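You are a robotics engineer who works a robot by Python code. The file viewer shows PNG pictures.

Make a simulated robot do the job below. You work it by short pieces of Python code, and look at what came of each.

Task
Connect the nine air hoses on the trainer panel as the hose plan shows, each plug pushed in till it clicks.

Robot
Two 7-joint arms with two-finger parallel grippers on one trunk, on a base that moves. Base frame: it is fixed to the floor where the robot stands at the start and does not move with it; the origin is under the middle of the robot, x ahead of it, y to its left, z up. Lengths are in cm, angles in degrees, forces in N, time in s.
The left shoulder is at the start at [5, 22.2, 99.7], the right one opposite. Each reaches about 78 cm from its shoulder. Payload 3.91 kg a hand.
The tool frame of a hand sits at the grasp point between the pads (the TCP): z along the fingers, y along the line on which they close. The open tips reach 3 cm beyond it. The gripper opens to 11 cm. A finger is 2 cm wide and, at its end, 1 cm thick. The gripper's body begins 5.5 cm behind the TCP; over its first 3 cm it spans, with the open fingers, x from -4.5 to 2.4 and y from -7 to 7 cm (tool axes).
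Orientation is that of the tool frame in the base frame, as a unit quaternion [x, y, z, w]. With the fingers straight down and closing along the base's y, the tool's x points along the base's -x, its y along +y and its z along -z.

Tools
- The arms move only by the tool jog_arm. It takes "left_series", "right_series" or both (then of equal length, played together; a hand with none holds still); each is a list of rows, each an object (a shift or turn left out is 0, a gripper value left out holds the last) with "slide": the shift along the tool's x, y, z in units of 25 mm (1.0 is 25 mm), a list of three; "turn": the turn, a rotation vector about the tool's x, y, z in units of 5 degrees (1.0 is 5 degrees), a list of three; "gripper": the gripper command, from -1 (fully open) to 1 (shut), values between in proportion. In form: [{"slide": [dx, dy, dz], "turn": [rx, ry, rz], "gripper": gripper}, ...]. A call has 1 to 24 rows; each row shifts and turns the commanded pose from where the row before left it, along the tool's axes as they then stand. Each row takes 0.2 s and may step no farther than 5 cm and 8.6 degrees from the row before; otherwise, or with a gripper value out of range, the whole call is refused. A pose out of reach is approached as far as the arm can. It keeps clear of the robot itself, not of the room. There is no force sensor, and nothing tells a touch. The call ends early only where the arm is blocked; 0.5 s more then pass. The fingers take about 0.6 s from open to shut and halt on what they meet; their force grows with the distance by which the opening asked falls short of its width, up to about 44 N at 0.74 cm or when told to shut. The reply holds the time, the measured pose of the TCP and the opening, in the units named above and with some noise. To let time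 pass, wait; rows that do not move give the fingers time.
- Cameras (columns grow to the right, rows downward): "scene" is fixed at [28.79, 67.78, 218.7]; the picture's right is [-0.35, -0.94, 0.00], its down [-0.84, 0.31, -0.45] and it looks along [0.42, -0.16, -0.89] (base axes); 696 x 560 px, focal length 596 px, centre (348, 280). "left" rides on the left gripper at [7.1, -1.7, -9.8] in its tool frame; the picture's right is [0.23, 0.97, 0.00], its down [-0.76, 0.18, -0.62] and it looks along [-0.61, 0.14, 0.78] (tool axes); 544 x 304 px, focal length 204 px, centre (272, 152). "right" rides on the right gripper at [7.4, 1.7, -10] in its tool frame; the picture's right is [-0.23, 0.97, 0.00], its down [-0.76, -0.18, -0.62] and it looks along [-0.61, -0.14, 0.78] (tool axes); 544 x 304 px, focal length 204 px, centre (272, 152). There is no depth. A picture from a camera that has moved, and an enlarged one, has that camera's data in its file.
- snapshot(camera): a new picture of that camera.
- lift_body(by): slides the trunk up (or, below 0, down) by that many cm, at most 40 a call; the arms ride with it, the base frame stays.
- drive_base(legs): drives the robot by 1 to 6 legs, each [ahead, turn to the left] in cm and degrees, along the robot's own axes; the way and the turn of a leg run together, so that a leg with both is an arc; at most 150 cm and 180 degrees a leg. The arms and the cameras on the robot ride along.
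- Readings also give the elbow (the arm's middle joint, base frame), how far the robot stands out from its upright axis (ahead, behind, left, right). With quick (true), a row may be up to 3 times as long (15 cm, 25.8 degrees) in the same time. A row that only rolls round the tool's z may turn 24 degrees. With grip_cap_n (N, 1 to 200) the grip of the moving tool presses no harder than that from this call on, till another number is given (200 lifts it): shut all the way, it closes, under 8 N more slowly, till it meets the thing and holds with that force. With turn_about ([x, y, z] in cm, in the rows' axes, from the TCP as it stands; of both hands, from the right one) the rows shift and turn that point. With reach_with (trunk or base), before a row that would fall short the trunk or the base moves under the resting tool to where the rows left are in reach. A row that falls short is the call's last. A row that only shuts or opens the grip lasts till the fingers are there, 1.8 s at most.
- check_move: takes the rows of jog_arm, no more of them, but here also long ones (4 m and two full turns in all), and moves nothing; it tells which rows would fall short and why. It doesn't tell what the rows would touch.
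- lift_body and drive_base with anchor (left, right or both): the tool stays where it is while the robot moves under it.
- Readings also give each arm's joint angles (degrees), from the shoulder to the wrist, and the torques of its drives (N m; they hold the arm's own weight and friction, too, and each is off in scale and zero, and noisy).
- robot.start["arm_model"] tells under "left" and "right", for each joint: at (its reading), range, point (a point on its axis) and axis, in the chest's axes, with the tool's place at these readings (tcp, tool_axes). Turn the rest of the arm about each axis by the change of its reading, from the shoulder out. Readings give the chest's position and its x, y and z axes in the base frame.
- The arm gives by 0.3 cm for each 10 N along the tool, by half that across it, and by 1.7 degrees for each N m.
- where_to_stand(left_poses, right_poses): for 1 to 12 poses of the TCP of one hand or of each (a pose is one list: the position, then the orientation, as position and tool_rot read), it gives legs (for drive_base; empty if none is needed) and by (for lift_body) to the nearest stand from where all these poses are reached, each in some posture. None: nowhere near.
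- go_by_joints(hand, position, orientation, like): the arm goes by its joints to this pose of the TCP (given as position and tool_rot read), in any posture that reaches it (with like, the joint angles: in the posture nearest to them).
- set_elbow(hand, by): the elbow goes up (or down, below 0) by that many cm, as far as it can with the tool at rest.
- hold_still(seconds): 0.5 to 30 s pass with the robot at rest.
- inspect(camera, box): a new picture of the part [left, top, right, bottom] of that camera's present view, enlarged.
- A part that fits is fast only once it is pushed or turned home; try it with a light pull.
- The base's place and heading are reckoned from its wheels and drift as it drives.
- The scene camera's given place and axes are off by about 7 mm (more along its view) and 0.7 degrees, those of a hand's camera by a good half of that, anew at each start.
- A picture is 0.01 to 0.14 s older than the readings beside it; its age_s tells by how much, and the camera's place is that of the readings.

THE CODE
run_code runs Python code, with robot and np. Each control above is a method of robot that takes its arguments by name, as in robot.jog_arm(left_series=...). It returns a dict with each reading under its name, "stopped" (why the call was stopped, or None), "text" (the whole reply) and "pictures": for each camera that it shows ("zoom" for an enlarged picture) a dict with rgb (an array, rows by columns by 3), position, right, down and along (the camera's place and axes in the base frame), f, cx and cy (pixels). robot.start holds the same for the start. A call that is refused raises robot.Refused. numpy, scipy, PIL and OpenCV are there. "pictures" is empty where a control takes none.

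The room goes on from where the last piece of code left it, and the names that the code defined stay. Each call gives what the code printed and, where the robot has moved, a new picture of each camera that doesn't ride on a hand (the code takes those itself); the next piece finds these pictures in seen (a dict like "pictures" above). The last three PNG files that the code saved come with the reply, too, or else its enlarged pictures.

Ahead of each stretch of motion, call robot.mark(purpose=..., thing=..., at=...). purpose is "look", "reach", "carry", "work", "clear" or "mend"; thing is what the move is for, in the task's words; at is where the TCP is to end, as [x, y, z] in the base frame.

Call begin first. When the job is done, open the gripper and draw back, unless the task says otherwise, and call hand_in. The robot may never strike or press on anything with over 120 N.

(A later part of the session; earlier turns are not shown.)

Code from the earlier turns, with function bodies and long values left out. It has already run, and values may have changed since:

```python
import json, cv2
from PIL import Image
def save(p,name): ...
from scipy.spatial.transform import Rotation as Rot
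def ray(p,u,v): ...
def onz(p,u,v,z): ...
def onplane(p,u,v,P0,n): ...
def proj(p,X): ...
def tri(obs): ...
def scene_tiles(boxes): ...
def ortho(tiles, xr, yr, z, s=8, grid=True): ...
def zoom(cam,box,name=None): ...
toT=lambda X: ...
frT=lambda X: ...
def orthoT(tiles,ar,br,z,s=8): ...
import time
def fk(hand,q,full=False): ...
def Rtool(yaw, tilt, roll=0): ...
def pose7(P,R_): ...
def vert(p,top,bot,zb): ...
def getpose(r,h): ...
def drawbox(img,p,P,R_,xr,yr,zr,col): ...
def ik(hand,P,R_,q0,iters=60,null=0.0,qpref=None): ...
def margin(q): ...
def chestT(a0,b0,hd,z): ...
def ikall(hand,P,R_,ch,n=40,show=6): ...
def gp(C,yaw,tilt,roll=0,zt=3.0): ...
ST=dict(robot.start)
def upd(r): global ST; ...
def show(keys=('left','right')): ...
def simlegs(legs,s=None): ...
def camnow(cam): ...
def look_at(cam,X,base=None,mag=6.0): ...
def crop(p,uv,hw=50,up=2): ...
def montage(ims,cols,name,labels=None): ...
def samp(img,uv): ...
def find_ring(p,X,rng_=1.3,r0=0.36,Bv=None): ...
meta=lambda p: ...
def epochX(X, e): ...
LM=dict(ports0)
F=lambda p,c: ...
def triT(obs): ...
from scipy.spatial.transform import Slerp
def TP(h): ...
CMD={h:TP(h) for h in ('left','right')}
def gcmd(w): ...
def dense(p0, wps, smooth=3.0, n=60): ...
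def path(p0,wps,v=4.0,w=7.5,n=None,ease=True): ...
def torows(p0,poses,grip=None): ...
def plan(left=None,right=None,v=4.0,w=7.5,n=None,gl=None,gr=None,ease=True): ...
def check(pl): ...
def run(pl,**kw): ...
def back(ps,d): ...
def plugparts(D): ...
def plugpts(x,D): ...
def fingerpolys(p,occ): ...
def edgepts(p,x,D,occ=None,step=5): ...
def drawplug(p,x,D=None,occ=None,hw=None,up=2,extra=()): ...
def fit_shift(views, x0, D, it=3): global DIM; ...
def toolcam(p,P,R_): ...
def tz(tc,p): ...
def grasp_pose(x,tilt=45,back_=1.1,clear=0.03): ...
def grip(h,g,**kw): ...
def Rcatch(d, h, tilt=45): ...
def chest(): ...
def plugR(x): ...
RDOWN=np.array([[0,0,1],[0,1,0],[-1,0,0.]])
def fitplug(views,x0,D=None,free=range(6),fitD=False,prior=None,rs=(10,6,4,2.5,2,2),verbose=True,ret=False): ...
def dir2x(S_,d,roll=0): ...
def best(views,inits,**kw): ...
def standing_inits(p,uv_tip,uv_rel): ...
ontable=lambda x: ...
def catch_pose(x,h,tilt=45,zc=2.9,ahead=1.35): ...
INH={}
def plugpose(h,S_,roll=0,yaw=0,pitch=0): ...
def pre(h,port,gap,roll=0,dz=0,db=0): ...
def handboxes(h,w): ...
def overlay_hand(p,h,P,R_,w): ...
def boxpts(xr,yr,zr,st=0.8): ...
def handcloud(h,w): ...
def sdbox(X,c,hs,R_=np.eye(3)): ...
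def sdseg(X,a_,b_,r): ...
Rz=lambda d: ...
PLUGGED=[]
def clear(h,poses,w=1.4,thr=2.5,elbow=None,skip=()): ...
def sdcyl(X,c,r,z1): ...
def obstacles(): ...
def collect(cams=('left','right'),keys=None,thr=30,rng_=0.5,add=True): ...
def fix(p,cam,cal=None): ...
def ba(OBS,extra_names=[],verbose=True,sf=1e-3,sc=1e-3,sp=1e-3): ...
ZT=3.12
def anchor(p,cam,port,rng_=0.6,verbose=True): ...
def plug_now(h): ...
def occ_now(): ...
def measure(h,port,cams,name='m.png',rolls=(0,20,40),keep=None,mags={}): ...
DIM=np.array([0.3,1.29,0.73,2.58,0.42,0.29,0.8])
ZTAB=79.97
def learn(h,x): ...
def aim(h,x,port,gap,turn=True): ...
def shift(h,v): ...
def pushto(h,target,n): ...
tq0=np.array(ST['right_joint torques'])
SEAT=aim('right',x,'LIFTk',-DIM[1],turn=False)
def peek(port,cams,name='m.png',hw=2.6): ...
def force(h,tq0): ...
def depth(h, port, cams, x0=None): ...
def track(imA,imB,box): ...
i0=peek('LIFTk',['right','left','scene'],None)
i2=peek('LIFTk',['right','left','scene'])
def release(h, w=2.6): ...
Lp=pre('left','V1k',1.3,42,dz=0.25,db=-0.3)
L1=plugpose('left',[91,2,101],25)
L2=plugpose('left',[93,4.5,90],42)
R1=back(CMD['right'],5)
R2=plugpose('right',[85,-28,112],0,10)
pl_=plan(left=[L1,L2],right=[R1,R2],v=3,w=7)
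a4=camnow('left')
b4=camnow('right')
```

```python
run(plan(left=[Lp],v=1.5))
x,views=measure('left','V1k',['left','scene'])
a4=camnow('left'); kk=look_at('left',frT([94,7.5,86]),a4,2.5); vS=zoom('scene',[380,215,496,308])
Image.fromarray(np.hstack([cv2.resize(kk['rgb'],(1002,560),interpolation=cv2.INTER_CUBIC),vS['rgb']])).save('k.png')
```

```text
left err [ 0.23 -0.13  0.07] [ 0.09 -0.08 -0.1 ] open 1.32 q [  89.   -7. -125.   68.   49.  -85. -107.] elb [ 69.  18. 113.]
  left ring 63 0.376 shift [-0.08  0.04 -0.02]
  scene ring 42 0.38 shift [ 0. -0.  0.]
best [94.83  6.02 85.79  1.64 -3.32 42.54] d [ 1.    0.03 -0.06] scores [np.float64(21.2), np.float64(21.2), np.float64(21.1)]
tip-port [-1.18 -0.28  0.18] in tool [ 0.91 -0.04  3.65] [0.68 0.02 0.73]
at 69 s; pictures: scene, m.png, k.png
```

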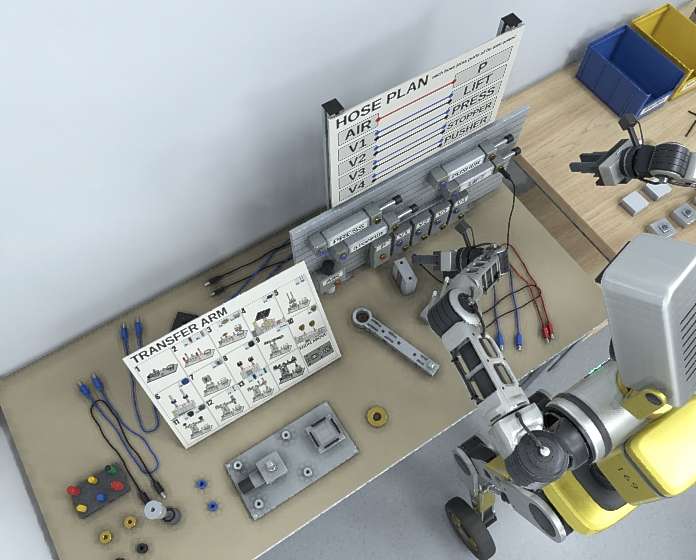

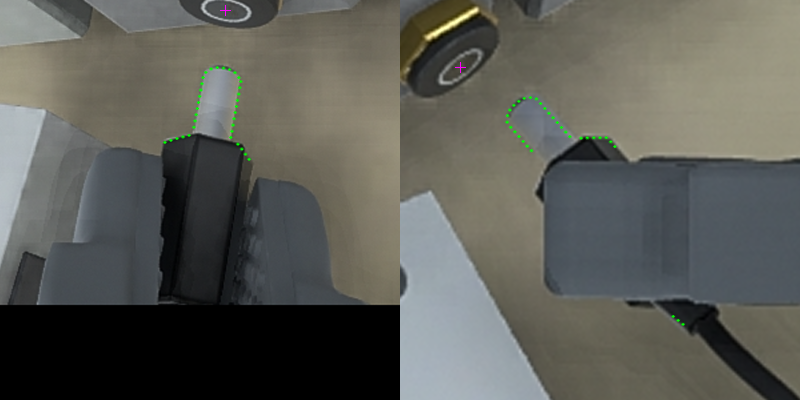

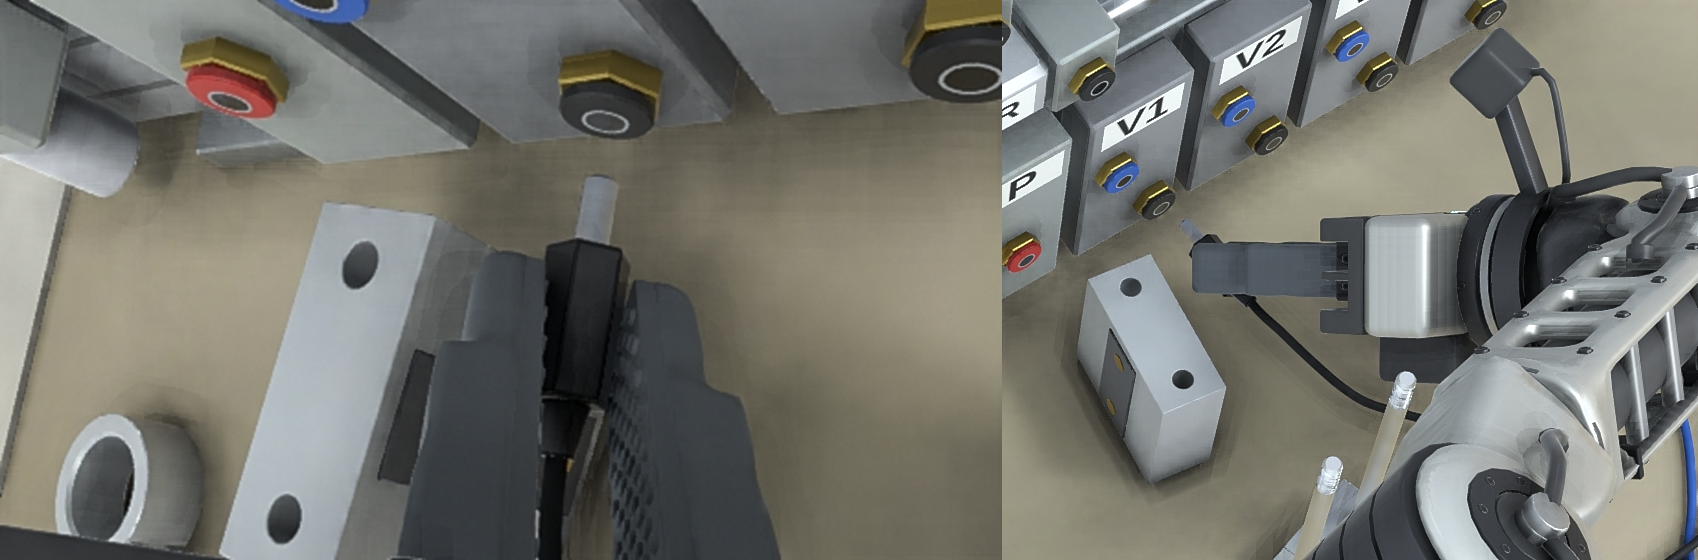

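```python
def aim(h,x,port,gap,turn=1.0):
    d=plugR(x)[:,0]; tip=x[:3]+d*DIM[1]; P,R_=CMD[h]; Rd=np.eye(3)
    if turn and np.degrees(np.arccos(d[0]))>1.0:
        ax=np.cross(d,[1,0,0]); Rd=Rot.from_rotvec(ax/np.linalg.norm(ax)*np.arccos(d[0])*turn).as_matrix()
    return (LM[port]-[gap,0,0]+Rd@(P-tip),Rd@R_)
learn('left',x)
t1=aim('left',x,'V1k',0.35,0.6); clear('left',[t1,(t1[0]+[1.7,0,0],t1[1])],1.4,elbow=toT(ST['left_elbow']))
robot.mark(purpose='work',thing='black plug into V1',at=frT(t1[0]+[1.64,0,0]).tolist())
run(plan(left=[t1],n=3))
x,views=measure('left','V1k',['left','scene'],rolls=(x[5],))
```

```text
left clear: {'finger-block': (0.41, 1), 'finger-ports': (0.4, 1), 'body-pin2': (1.65, 0), 'body-bush': (0.68, 1), 'finger-panel': (1.39, 1)}
left err [ 0.32 -0.03 -0.03] [ 0.06 -0.1  -0.07] open 1.32 q [  86.   -6. -123.   67.   44.  -85. -107.] elb [ 69.  18. 112.]
  left ring 52 0.372 shift [-0.15  0.03 -0.06]
  scene ring 36 0.381 shift [-0.  0. -0.]
best [95.7   6.36 85.51  0.83 -0.08 47.65] d [ 1.    0.01 -0.  ] scores [np.float64(24.6)]
tip-port [-0.31  0.05 -0.02] in tool [ 0.94 -0.03  3.56] [0.69 0.   0.72]
at 70 s; pictures: scene, m.png
```

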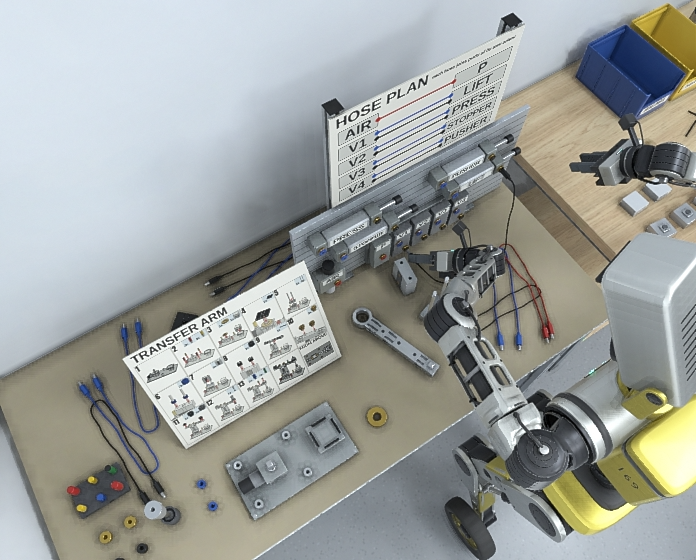

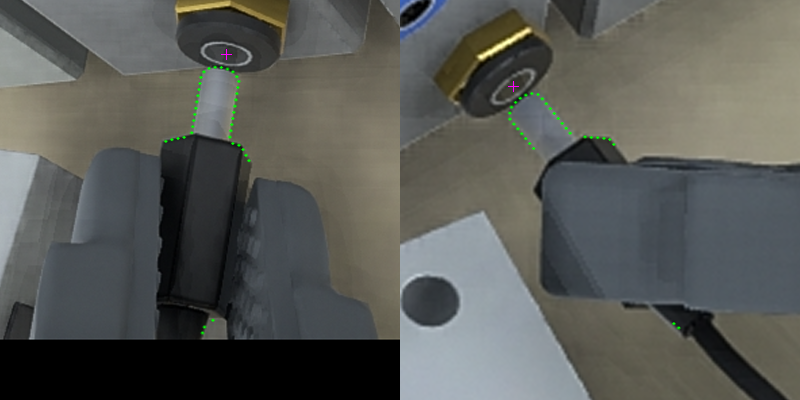

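```python
def seat(h,x,port,cams,over=0.75,pull=0.3):
    global SEAT,TQ0,E0
    TQ0=np.array(ST[h+'_joint torques']); E0=TP(h)[0]-CMD[h][0]
    t1=aim(h,x,port,0.1,turn=0); SEAT=aim(h,x,port,-DIM[1],turn=0)
    run(plan(**{h:[t1,(SEAT[0]+[over,0,0],SEAT[1])]},n=7,ease=False)); lag=(TP(h)[0]-CMD[h][0]-E0); f=force(h,TQ0); print('push lag',lag,'F',f)
    i1=peek(port,cams,None)
    if lag[0]<-(over+0.45):
        print('NOT IN'); montage(i1,len(cams),'m.png'); return False
    run(plan(**{h:[(SEAT[0]+[-pull,0,0],SEAT[1])]},n=3,ease=False)); lag=(TP(h)[0]-CMD[h][0]-E0); f=force(h,TQ0); print('pull lag',lag,'F',f)
    i2=peek(port,cams,None); montage([cv2.resize(i,(300,300),interpolation=cv2.INTER_AREA) for i in i1+i2],2*len(cams),'m.png',['push']*len(cams)+['pull']*len(cams))
    return f[0]<-3
print(seat('left',x,'V1k',['left','scene']))
```

```text
left err [-0.47 -0.    0.04] [-0.    0.61  0.54] open 1.32 q [  85.   -7. -123.   60.   45.  -82. -111.] elb [ 69.  18. 111.]
push lag [-0.78  0.03  0.07] F [15.09 -3.04 -0.28]
left err [0.55 0.05 0.  ] [-0.15  0.09 -0.1 ] open 1.32 q [  85.   -6. -123.   62.   44.  -82. -110.] elb [ 69.  18. 111.]
pull lag [0.24 0.07 0.03] F [-4.92 -0.66  3.05]
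True
at 73 s; pictures: scene, m.png
```

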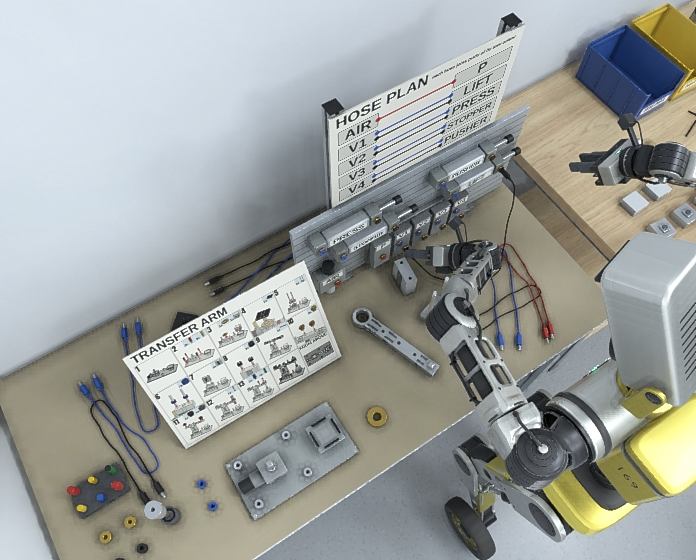

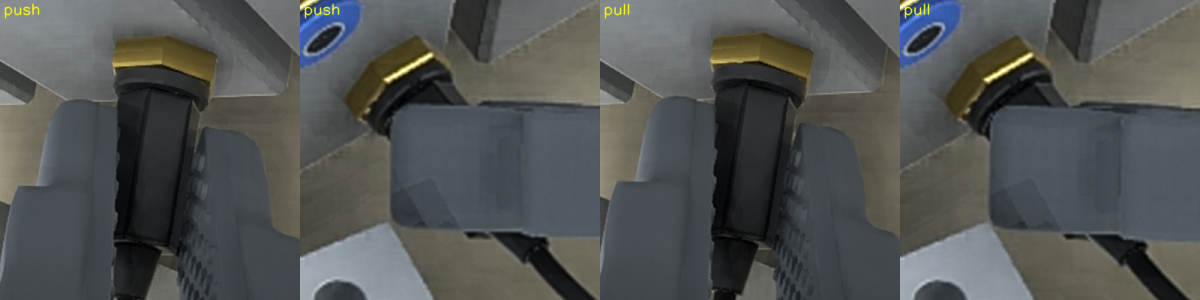

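```python
PLUGGED.append('V1k')
robot.mark(purpose='clear',thing='black plug at V1',at=frT([84,6,108]).tolist())
release('left',1.9)
u=Rtool(0,45,42)@np.array([.7071,0,-.7071])
L1=shift('left',u*3+[-0.6,0,0]); L2=shift('left',u*4+[-3,0,9]); L3=plugpose('left',[86,8,107],0)
pl_=plan(left=[L1,L2,L3],v=2.5,w=7); r=robot.check_move(left_series=pl_['left'][1]); print(r['text'])
clear('left',pl_['left'][0],1.9,elbow=toT(ST['left_elbow']),thr=2)
run(pl_)
b4=camnow('right'); kk=look_at('right',frT([80,-10,81]),b4,2.2)
vS=zoom('scene',[410,200,600,370],'k2.png')
Image.fromarray(kk['rgb']).resize((1088,608),Image.LANCZOS).save('k.png')
```

```text
left err [ 0.21 -0.21  0.1 ] [-0.15  0.09 -0.1 ] open 1.9 q [  85.   -6. -123.   62.   44.  -82. -110.] elb [ 69.  18. 111.]
every row is in reach
left clear: {'finger-block': (0.91, 0), 'finger-panel': (1.72, 0), 'finger-ports': (1.06, 0), 'finger-plugV1k': (0.18, 0), 'body-bush': (1.56, 0)}
left err [ 0.04 -0.27  0.13] [ 0.03 -0.16 -0.35] open 1.9 q [107.  30. -93. 117.  58. -87. -90.] elb [ 65.  36. 122.]
at 77 s; pictures: scene, k2.png, k.png
```

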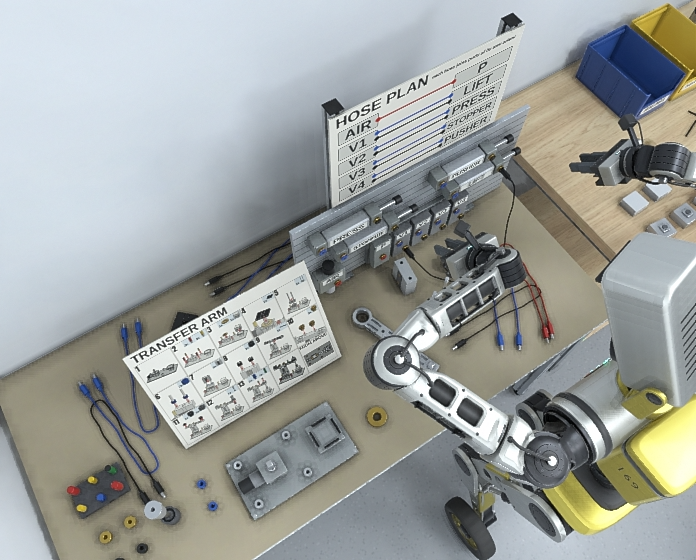

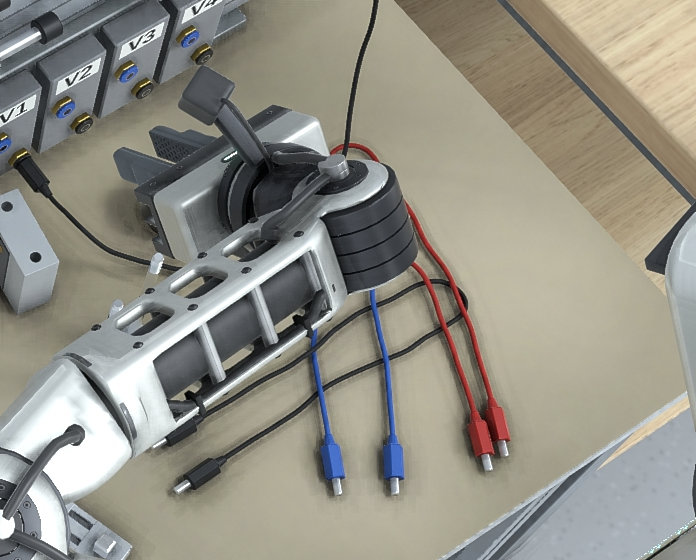

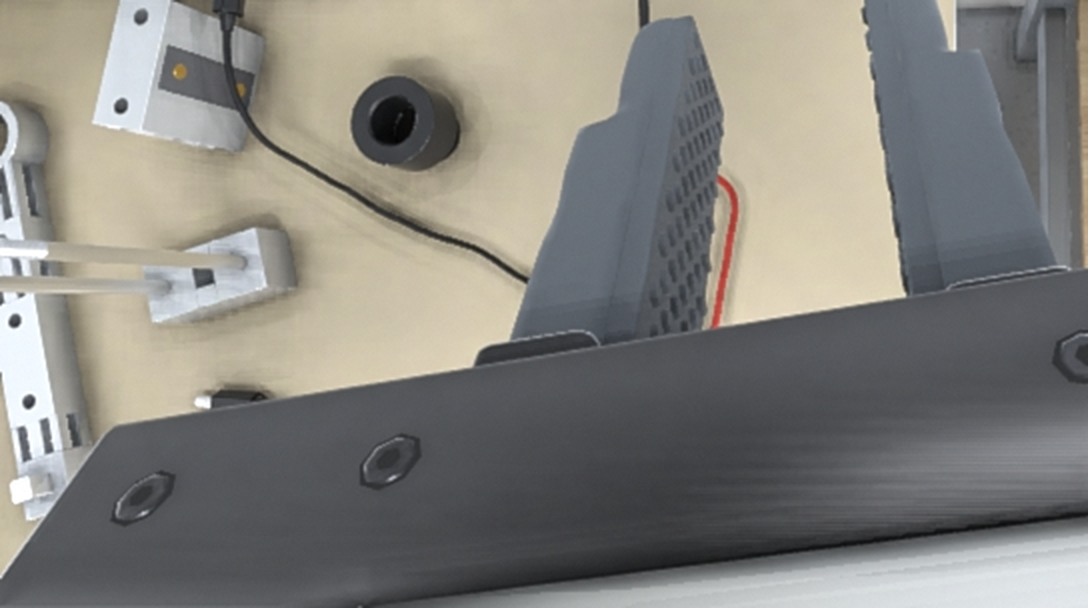

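```python
a4=camnow('left'); kk=look_at('left',frT([83,-12,81]),a4,2.6)
Image.fromarray(np.vstack([a4['rgb'],kk['rgb']])).resize((1088,1216),Image.LANCZOS).save('k.png')
```

```text
at 77 s; pictures: k.png
```

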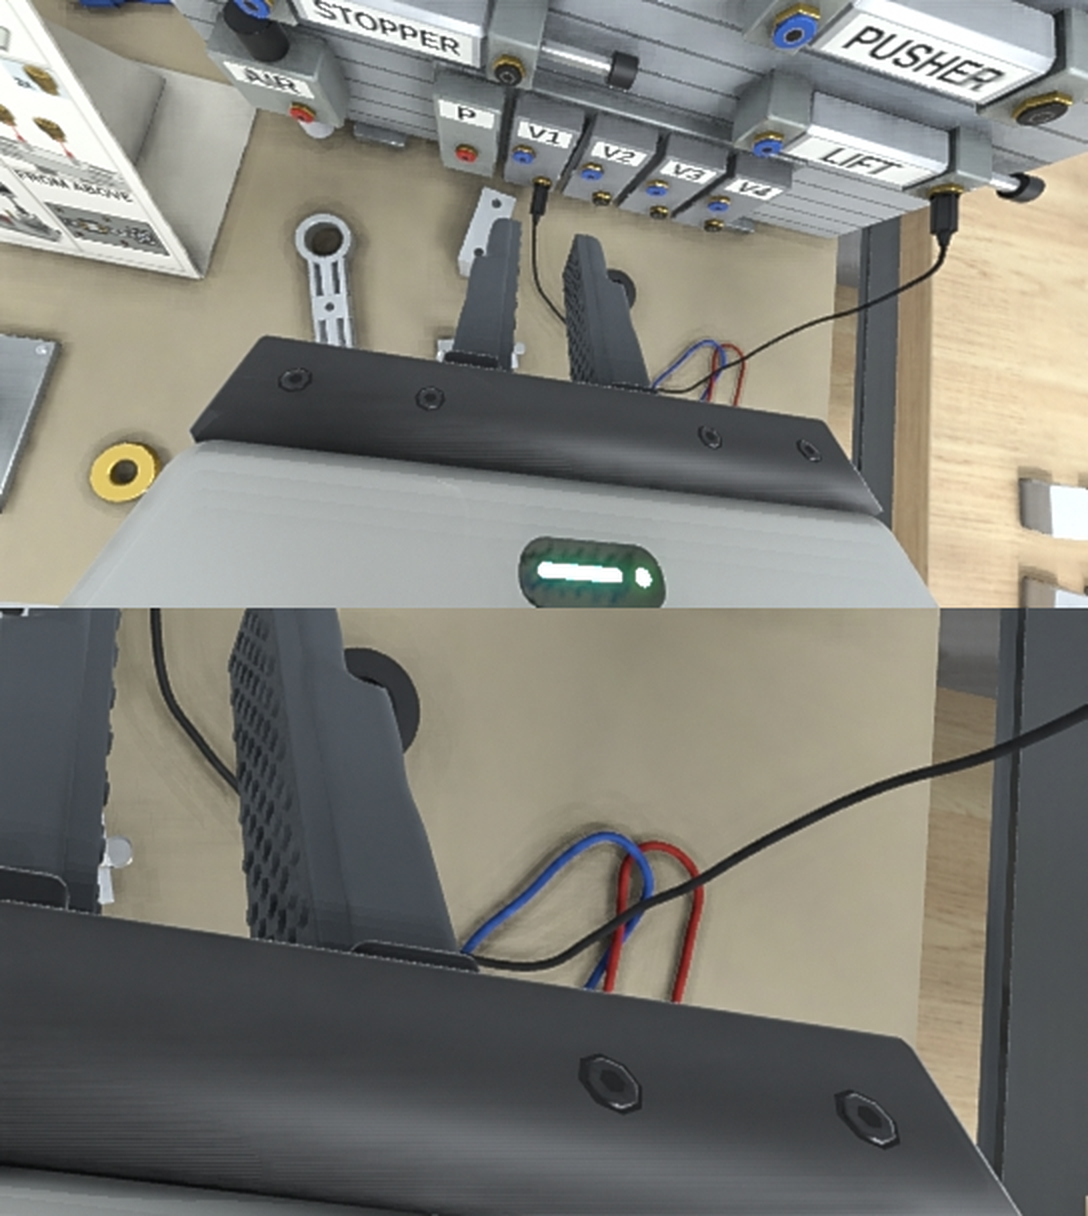

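```python
ps=zoom('scene',[490,280,606,373]); im=ps['rgb'][170:430,130:450]; Image.fromarray(im).resize((960,780),Image.LANCZOS).save('k.png')
ZP=ZTAB+0.63
def lying_init(q,uv_tip,uv_rel):
    T_=toT(onz(q,*uv_tip,ZP)); E_=toT(onz(q,*uv_rel,ZP)); d=(T_-E_)/np.linalg.norm(T_-E_); mid=(T_+E_)/2
    S_=mid+d*((DIM[1]+DIM[3]+DIM[6])/2-DIM[1]); return np.r_[S_,np.degrees(np.arctan2(d[1],d[0])),0,0]
```

```text
at 77 s; pictures: k.png
```

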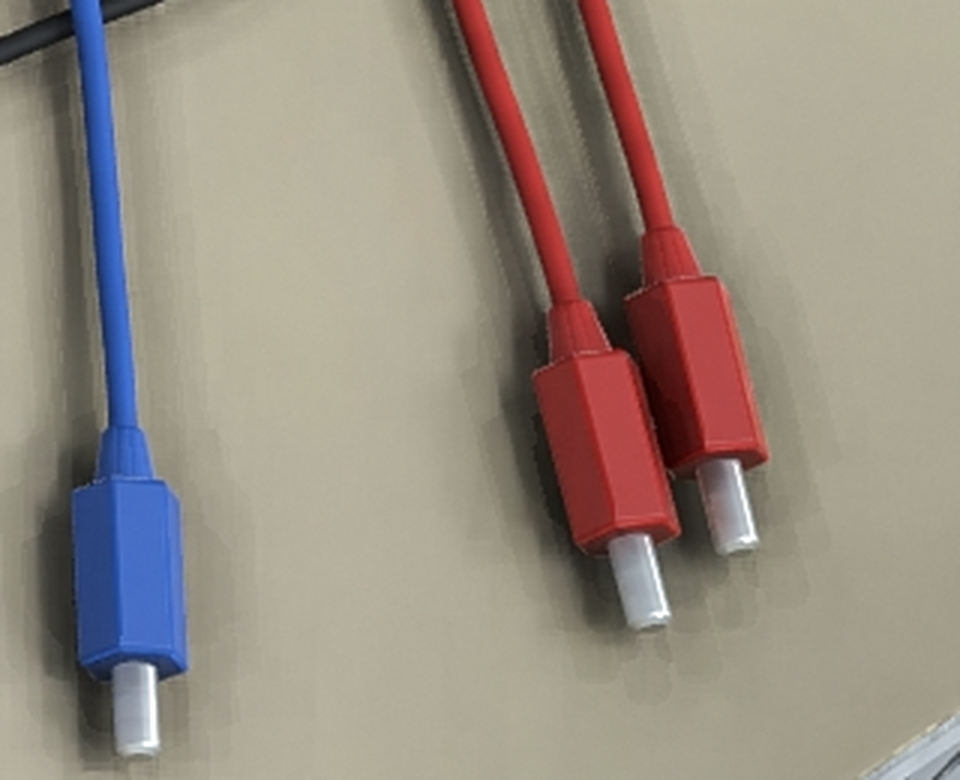

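```python
RB=np.eye(3); q=F(ps,'scene'); cv=lambda u,v:(130+u/3,170+v/3)
flat=lambda x:[(x[2]-ZP)/0.005,x[4]/0.2]
xr1=best([(q,None)],[lying_init(q,cv(650,620),cv(567,305))],prior=flat,rs=(6,4,3,2))
xr2=best([(q,None)],[lying_init(q,cv(738,545),cv(660,232))],prior=flat,rs=(6,4,3,2))
xbr=best([(q,None)],[lying_init(q,cv(137,745),cv(122,430))],prior=flat,rs=(6,4,3,2))
G=grasp_pose(xr1,45,1.1,0.05); Gb=grasp_pose(xr1,45,5.3,0.05); print(G[0])
R1=plugpose('right',[72,-22,106],0,90); Rp=back(Gb,8)
pl_=plan(right=[R1,Rp],v=3.5,w=7.8,gr=gcmd(0.8)); check(pl_); clear('right',pl_['right'][0],2.6,thr=4)
```

```text
best [ 59.85 -10.44  80.6  152.63   0.01   6.75] d [-0.89  0.46  0.  ] scores [np.float64(35.3)]
best [ 60.02 -12.19  80.6  152.05   0.02  -4.28] d [-0.88  0.47  0.  ] scores [np.float64(29.3)]
best [ 62.1   -3.45  80.6  142.45   0.04   6.99] d [-0.79  0.61  0.  ] scores [np.float64(31.3)]
[ 62.79 -11.96  82.9 ]
rows 20 every row is in reach
right clear: {}
at 77 s; pictures: scene
```

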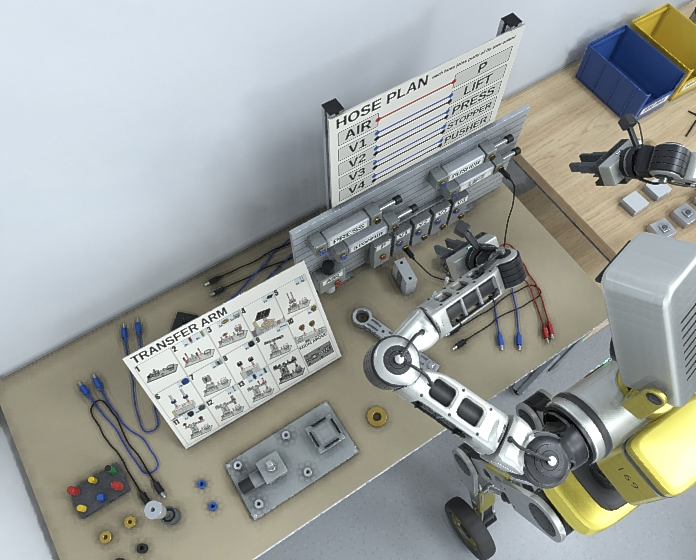

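```python
robot.mark(purpose='reach',thing='red hose plug',at=frT(G[0]).tolist())
run(pl_)
def shot(cam,X,mag=None):
    base=camnow(cam); fb=F(base,cam); X=frT(X); o,dd=ray(base,*proj(fb,X)); dist=np.linalg.norm(X-fb['position'])
    p=look_at(cam,o+dd*20,base,mag or (6 if cam=='scene' else float(np.clip(dist/4.4,3,6)))); return F(p,cam)
occ=occ_now(); q=shot('right',xr1[:3]-plugR(xr1)[:,0]*2,3)
x1=best([(q,occ)],[xr1],prior=flat,rs=(12,8,5,3,2)); x2=best([(q,occ)],[xr2],prior=flat,rs=(12,8,5,3,2))
Image.fromarray(np.hstack([cv2.resize(q['rgb'],(716,400),interpolation=cv2.INTER_CUBIC),drawplug(q,x1,None,occ)])).save('k.png')
```

```text
right err [ 0.18 -0.09  0.03] [ 0.13 -0.09  0.13] open 0.88 q [  88.   41. -112.   85.  -47.   86. -120.] elb [ 63. -40. 113.]
best [ 59.74 -10.5   80.6  152.98  -0.02   3.24] d [-0.89  0.45 -0.  ] scores [np.float64(24.7)]
best [ 59.91 -12.27  80.6  152.24   0.    -0.09] d [-0.88  0.47  0.  ] scores [np.float64(29.0)]
at 81 s; pictures: scene, k.png
```

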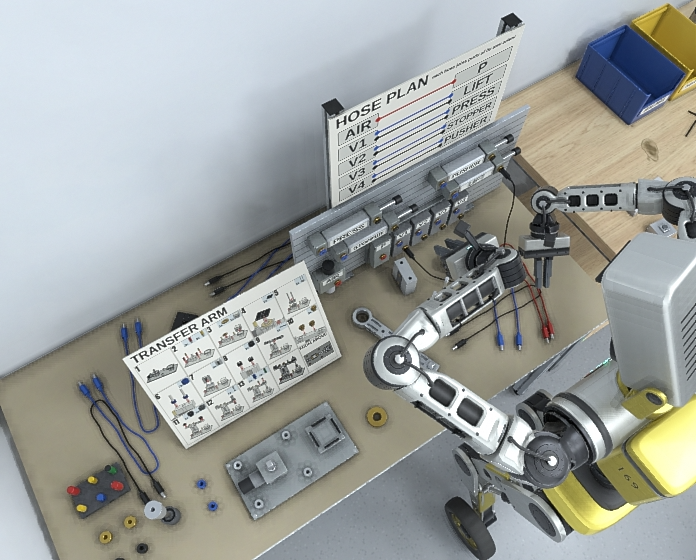

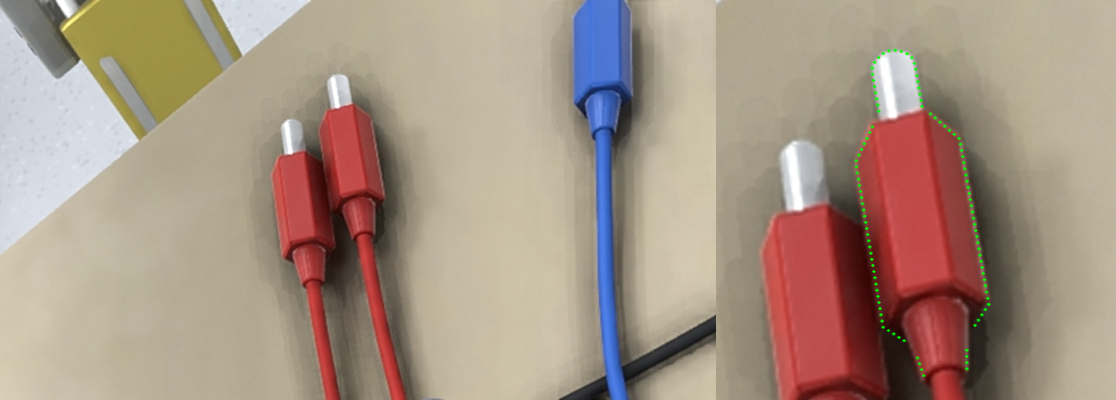

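```python
Rx=plugR(x1*[1,1,1,1,0,0]); k_=544/716
for uv in ((372,280),(380,320),(318,310),(322,350)):
    print(Rx.T@(toT(onz(q,uv[0]*k_,uv[1]*k_,ZTAB+0.5))-x1[:3]))
```

```text
[-4.59 -0.   -0.13]
[-5.75 -0.03 -0.13]
[-5.08  1.58 -0.13]
[-6.22  1.64 -0.13]
at 81 s; pictures: none, as the robot has not moved
```

```python
lat=Rx[:,1]
Gb=grasp_pose(x1,45,4.9,0.08); Gb=(Gb[0]-lat*0.12,Gb[1])
run(plan(right=[back(Gb,2),Gb],v=2.0))
q=shot('right',x1[:3]-Rx[:,0]*2.5,3); im1=q['rgb']
run(plan(right=[(Gb[0]+lat*0.3,Gb[1])],n=4,ease=False,gr=[gcmd(w) for w in (2,3.2,4.4,5.0)]))
occ=occ_now(); q=shot('right',x1[:3]-Rx[:,0]*2.5+lat,2.5)
Image.fromarray(np.hstack([im1,q['rgb']])).save('k.png')
```

```text
right err [ 0.2   0.03 -0.13] [-0.09 -0.17  0.23] open 0.88 q [  82.   41. -114.   94.  -52.   74. -115.] elb [ 63. -39. 111.]
right err [0.11 0.12 0.06] [-0.09 -0.17  0.23] open 4.96 q [  82.   42. -114.   94.  -53.   74. -116.] elb [ 62. -40. 111.]
at 84 s; pictures: scene, k.png
```

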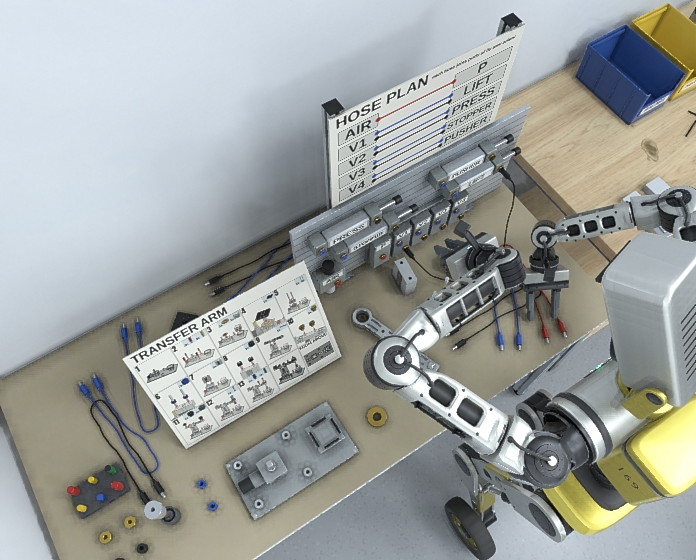

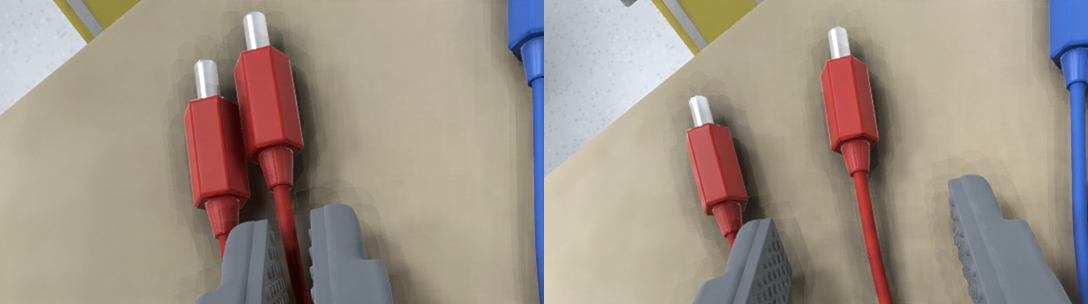

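```python
x1=best([(q,occ)],[x1],prior=flat,rs=(12,8,5,3,2))
G=grasp_pose(x1,45,1.1,0.05)
run(plan(right=[G],n=4,gr=[gcmd(w) for w in (3,2.4,2.4,2.4)]))
def set_inh_from_table(h,x):
    P,R_=CMD[h]; s=R_.T@(x[:3]-P); INH[h]=(s*[1,0,1],np.array([.7071,0,.7071])); print('inh',s)
set_inh_from_table('right',x1)
robot.mark(purpose='carry',thing='red hose',at=frT([63,-12,116]).tolist())
grip('right',1.0)
W1=gp([62,-9,114],125,45,0,ZT)
pl_=plan(right=[shift('right',[0,0,5]),W1],v=3); r=robot.check_move(right_series=pl_['right'][1]); print(r['text'])
run(pl_)
vS=zoom('scene',[430,220,600,365],'k2.png')
```

```text
best [ 59.87 -10.36  80.6  153.24  -0.04   3.03] d [-0.89  0.45 -0.  ] scores [np.float64(30.7)]
right err [ 0.23 -0.19  0.  ] [-0.09 -0.17 -0.02] open 2.36 q [  82.   42. -116.  101.  -54.   69. -111.] elb [ 63. -40. 111.]
inh [0.71 0.   3.96]
right opening 1.32
every row is in reach
right err [-0.1  -0.    0.02] [-0.03  0.04 -0.05] open 1.32 q [121.  57. -97. 115. -26.  81. -65.] elb [ 55. -45. 124.]
at 89 s; pictures: scene, k2.png
```

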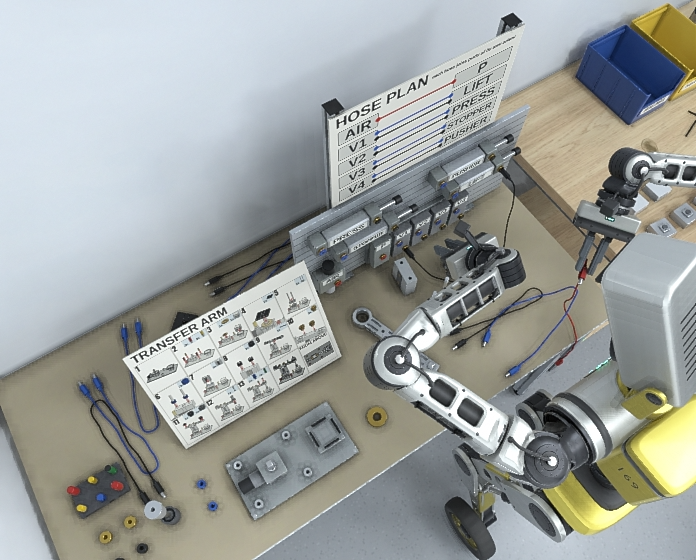

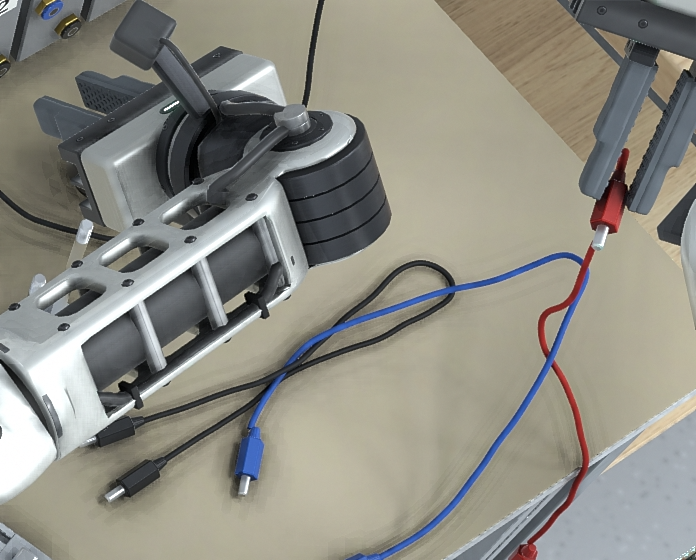

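```python
vS=zoom('scene',[470,255,630,400],'k2.png')
vS2=zoom('scene',[520,250,636,343]); Image.fromarray(vS2['rgb'][80:480,100:500]).resize((800,800),Image.LANCZOS).save('k3.png')
b4=camnow('right'); a4=camnow('left')
Image.fromarray(np.vstack([b4['rgb'],zoom('right',[170,40,370,152])['rgb']])).resize((1088,1216),Image.LANCZOS).save('k.png')
```

```text
at 93 s; pictures: k2.png, k3.png, k.png
```

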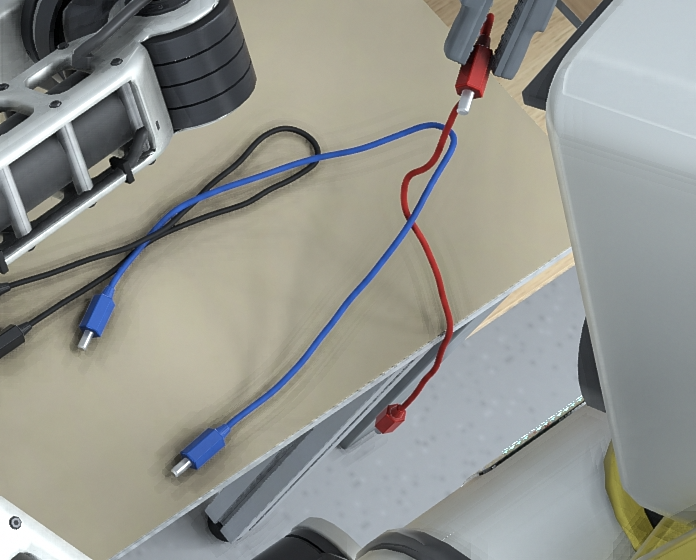

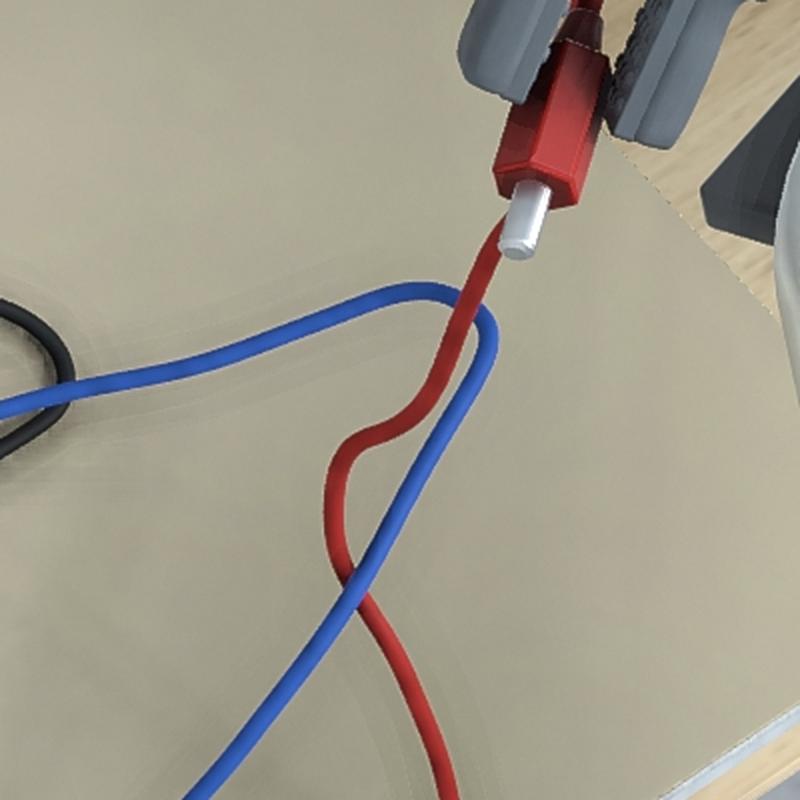

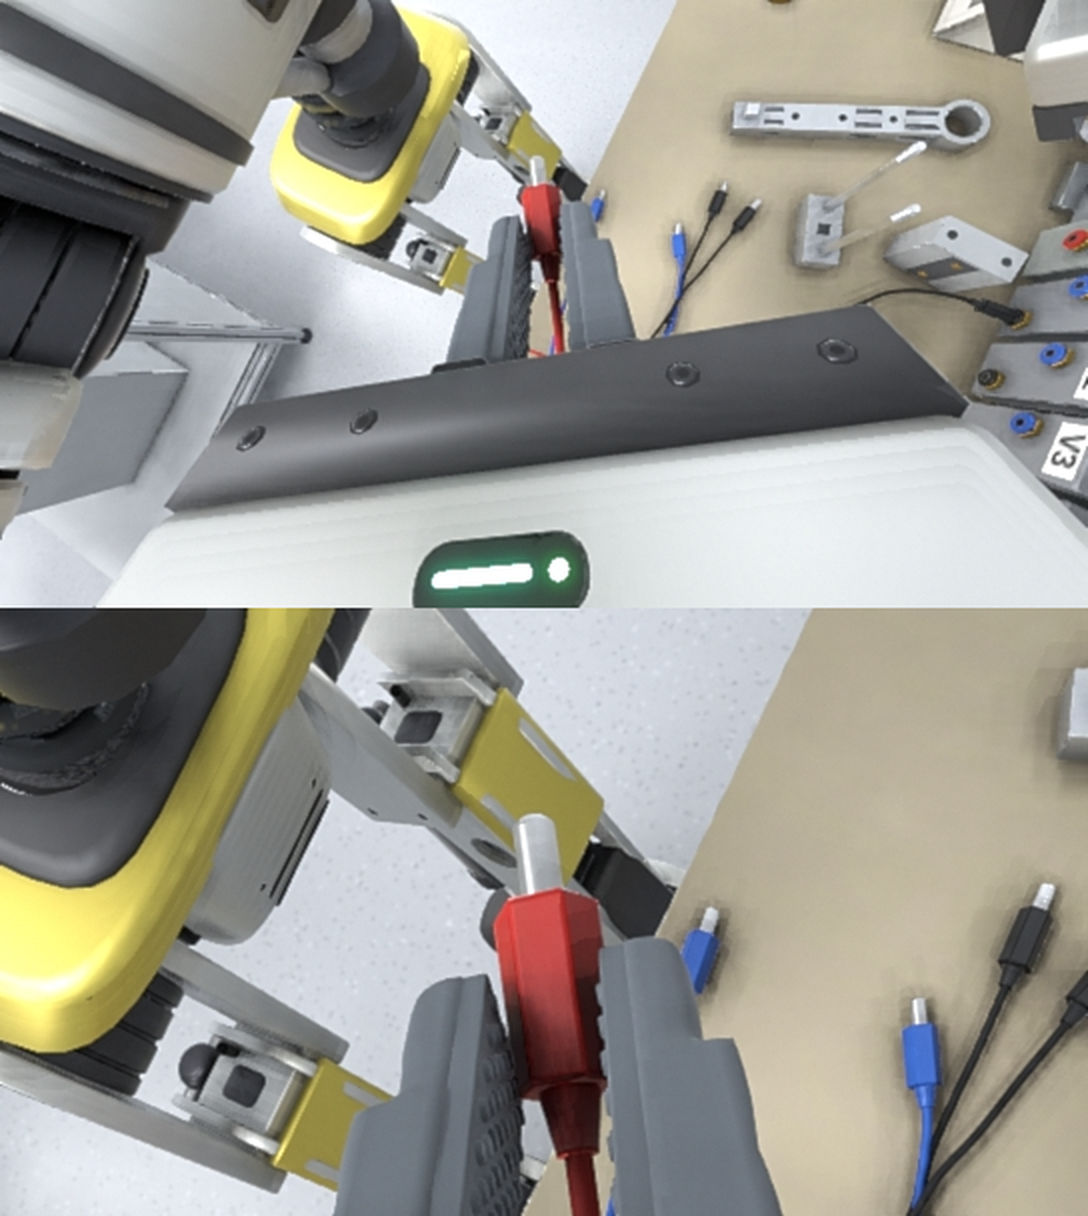

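```python
W2=gp([68,-10,128],100,45,0,ZT)
robot.mark(purpose='carry',thing='red hose',at=frT(W2[0]).tolist())
pl_=plan(right=[W2],v=1.3); r=robot.check_move(right_series=pl_['right'][1]); print(r['text'])
run(pl_)
vS=zoom('scene',[470,255,630,400],'k2.png')
```

```text
every row is in reach
right err [0.04 0.03 0.11] [-0.11 -0.15  0.09] open 1.32 q [137.  52. -95.  94. -23.  86. -43.] elb [ 54. -43. 129.]
at 96 s; pictures: scene, k2.png
```

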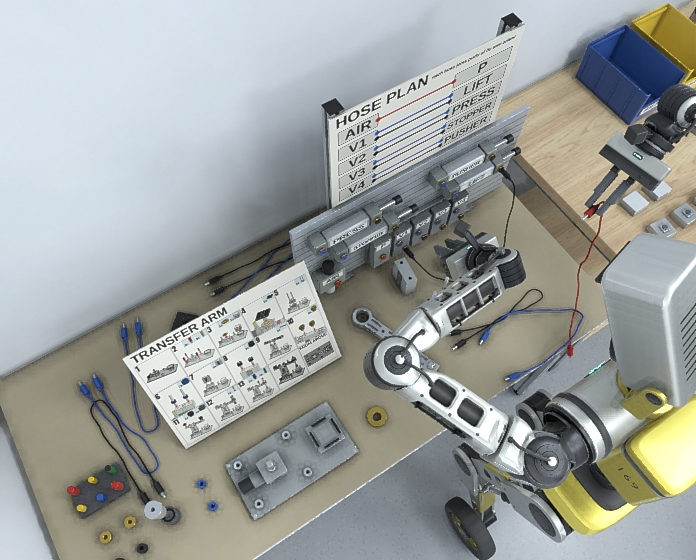

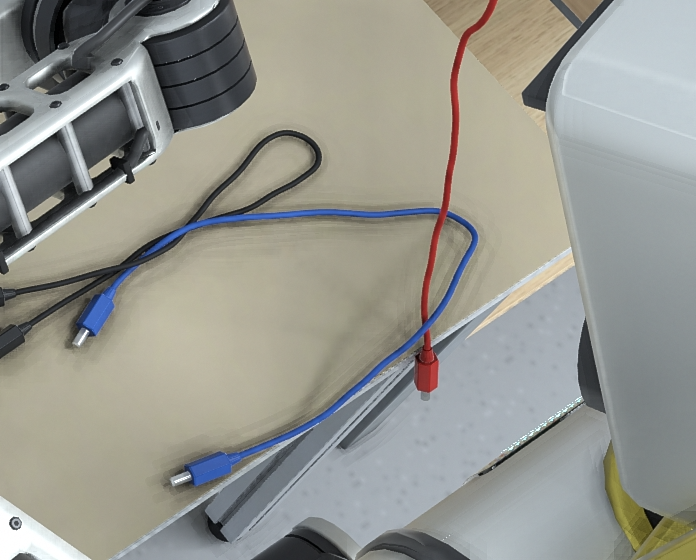

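```python
W3=gp([78,-13,130],85,45,0,ZT)
robot.mark(purpose='carry',thing='red hose',at=frT(W3[0]).tolist())
pl_=plan(right=[W3],v=1.1,w=3); r=robot.check_move(right_series=pl_['right'][1]); print(r['text'])
run(pl_)
vS=zoom('scene',[470,255,630,400],'k2.png')
```

```text
every row is in reach
right err [-0.01  0.19 -0.03] [-0.18  0.06  0.12] open 1.32 q [136.  45. -99.  75. -30.  88. -42.] elb [ 55. -41. 131.]
at 98 s; pictures: scene, k2.png
```

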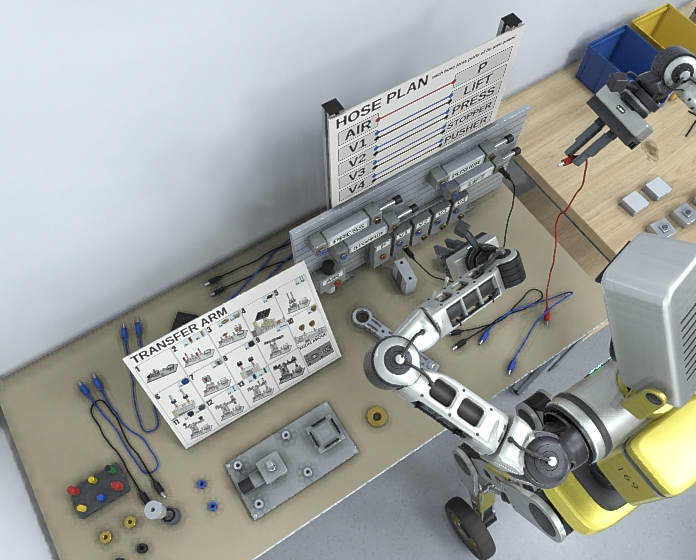

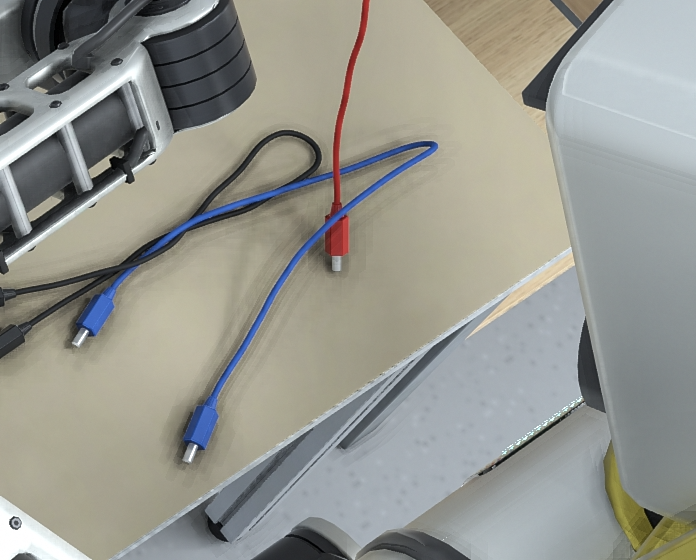

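```python
W4=gp([83,-18,134],65,50,0,ZT)
pl_=plan(right=[W4],v=1.0,w=3); r=robot.check_move(right_series=pl_['right'][1]); print(r['text'])
run(pl_)
vS=zoom('scene',[470,240,630,385],'k2.png')
```

```text
every row is in reach
right err [-0.13  0.02  0.01] [-0.19 -0.31  0.11] open 1.32 q [ 140.   46. -103.   68.  -36.   83.  -32.] elb [ 54. -42. 131.]
at 101 s; pictures: scene, k2.png
```

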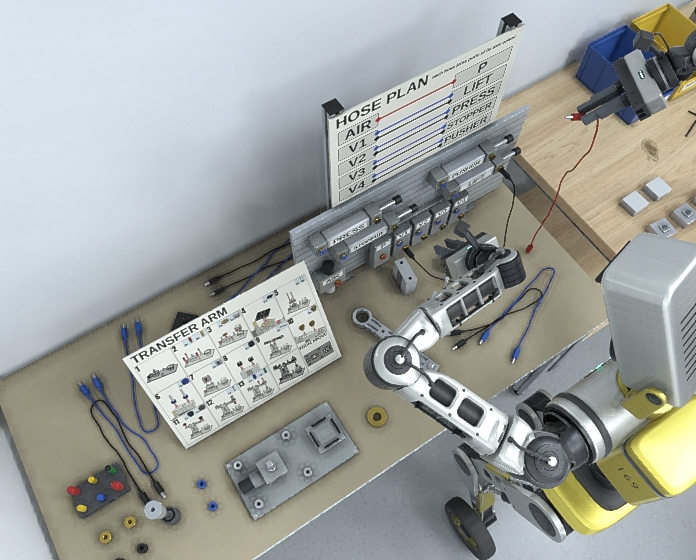

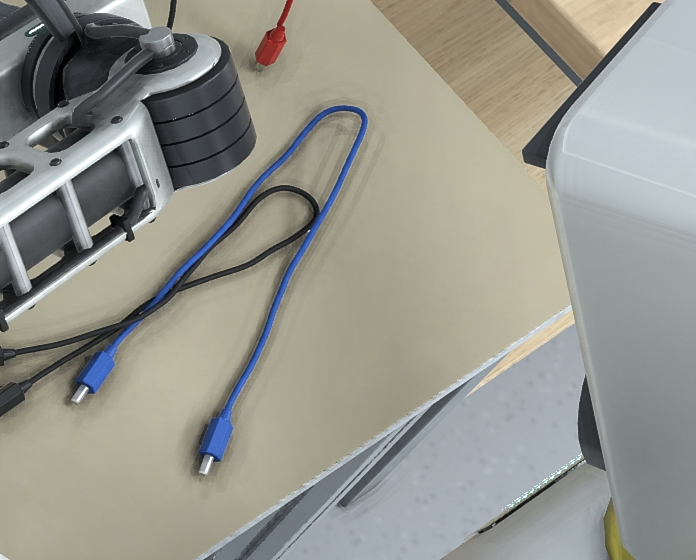

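```python
qs=shot('scene',[80,-20,82]); time.sleep(0.5); qs2=shot('scene',[80,-20,82]); ql=shot('left',[81,-20,83],4)
Image.fromarray(np.hstack([qs['rgb'][128:432,200:500],qs2['rgb'][128:432,200:500],ql['rgb']])).save('k.png')
```

```text
at 102 s; pictures: k.png
```

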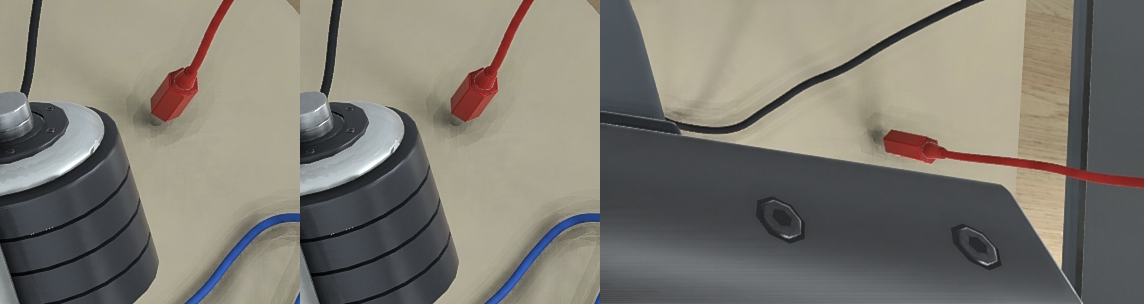

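```python
RB=RDOWN
Xt,e=triT([(qs2,358,250),(ql,278,137)]); Xr,e2=triT([(qs2,392,197),(ql,343,154)]); print(Xt,Xr,e,e2)
d=(Xt-Xr)/np.linalg.norm(Xt-Xr)
xs=best([(qs2,None),(ql,None)],[dir2x(Xt-d*DIM[1],d,r_) for r_ in (0,20,40)],prior=ontable,rs=(12,8,5,3,2))
GL=catch_pose(xs,-62,45,2.8,1.4); Lp=back(GL,7)
L1=(np.array([75,0,103.]),Slerp([0,1],Rot.from_matrix([CMD['left'][1],Lp[1]]))(0.75).as_matrix())
pl_=plan(left=[L1,Lp],v=3.5,w=7.8,gl=gcmd(3.4)); r=robot.check_move(left_series=pl_['left'][1][:24]); print(len(pl_['left'][1]),r['text'])
clear('left',pl_['left'][0]+[GL],3.4,thr=4)
```

```text
[ 81.97 -23.28  78.91] [ 81.57 -22.88  84.48] [array([ 0.5, -1.3]), array([-1.1,  0.4])] [array([-0.2,  0.7]), array([ 0.6, -0.3])]
best [ 81.67 -22.56  81.27   3.36   1.94  12.96] d [ 0.03  0.06 -1.  ] scores [np.float64(24.8), np.float64(24.8), np.float64(21.6)]
21 every row is in reach
left clear: {'finger-table': (1.67, 21)}
at 102 s; pictures: scene
```

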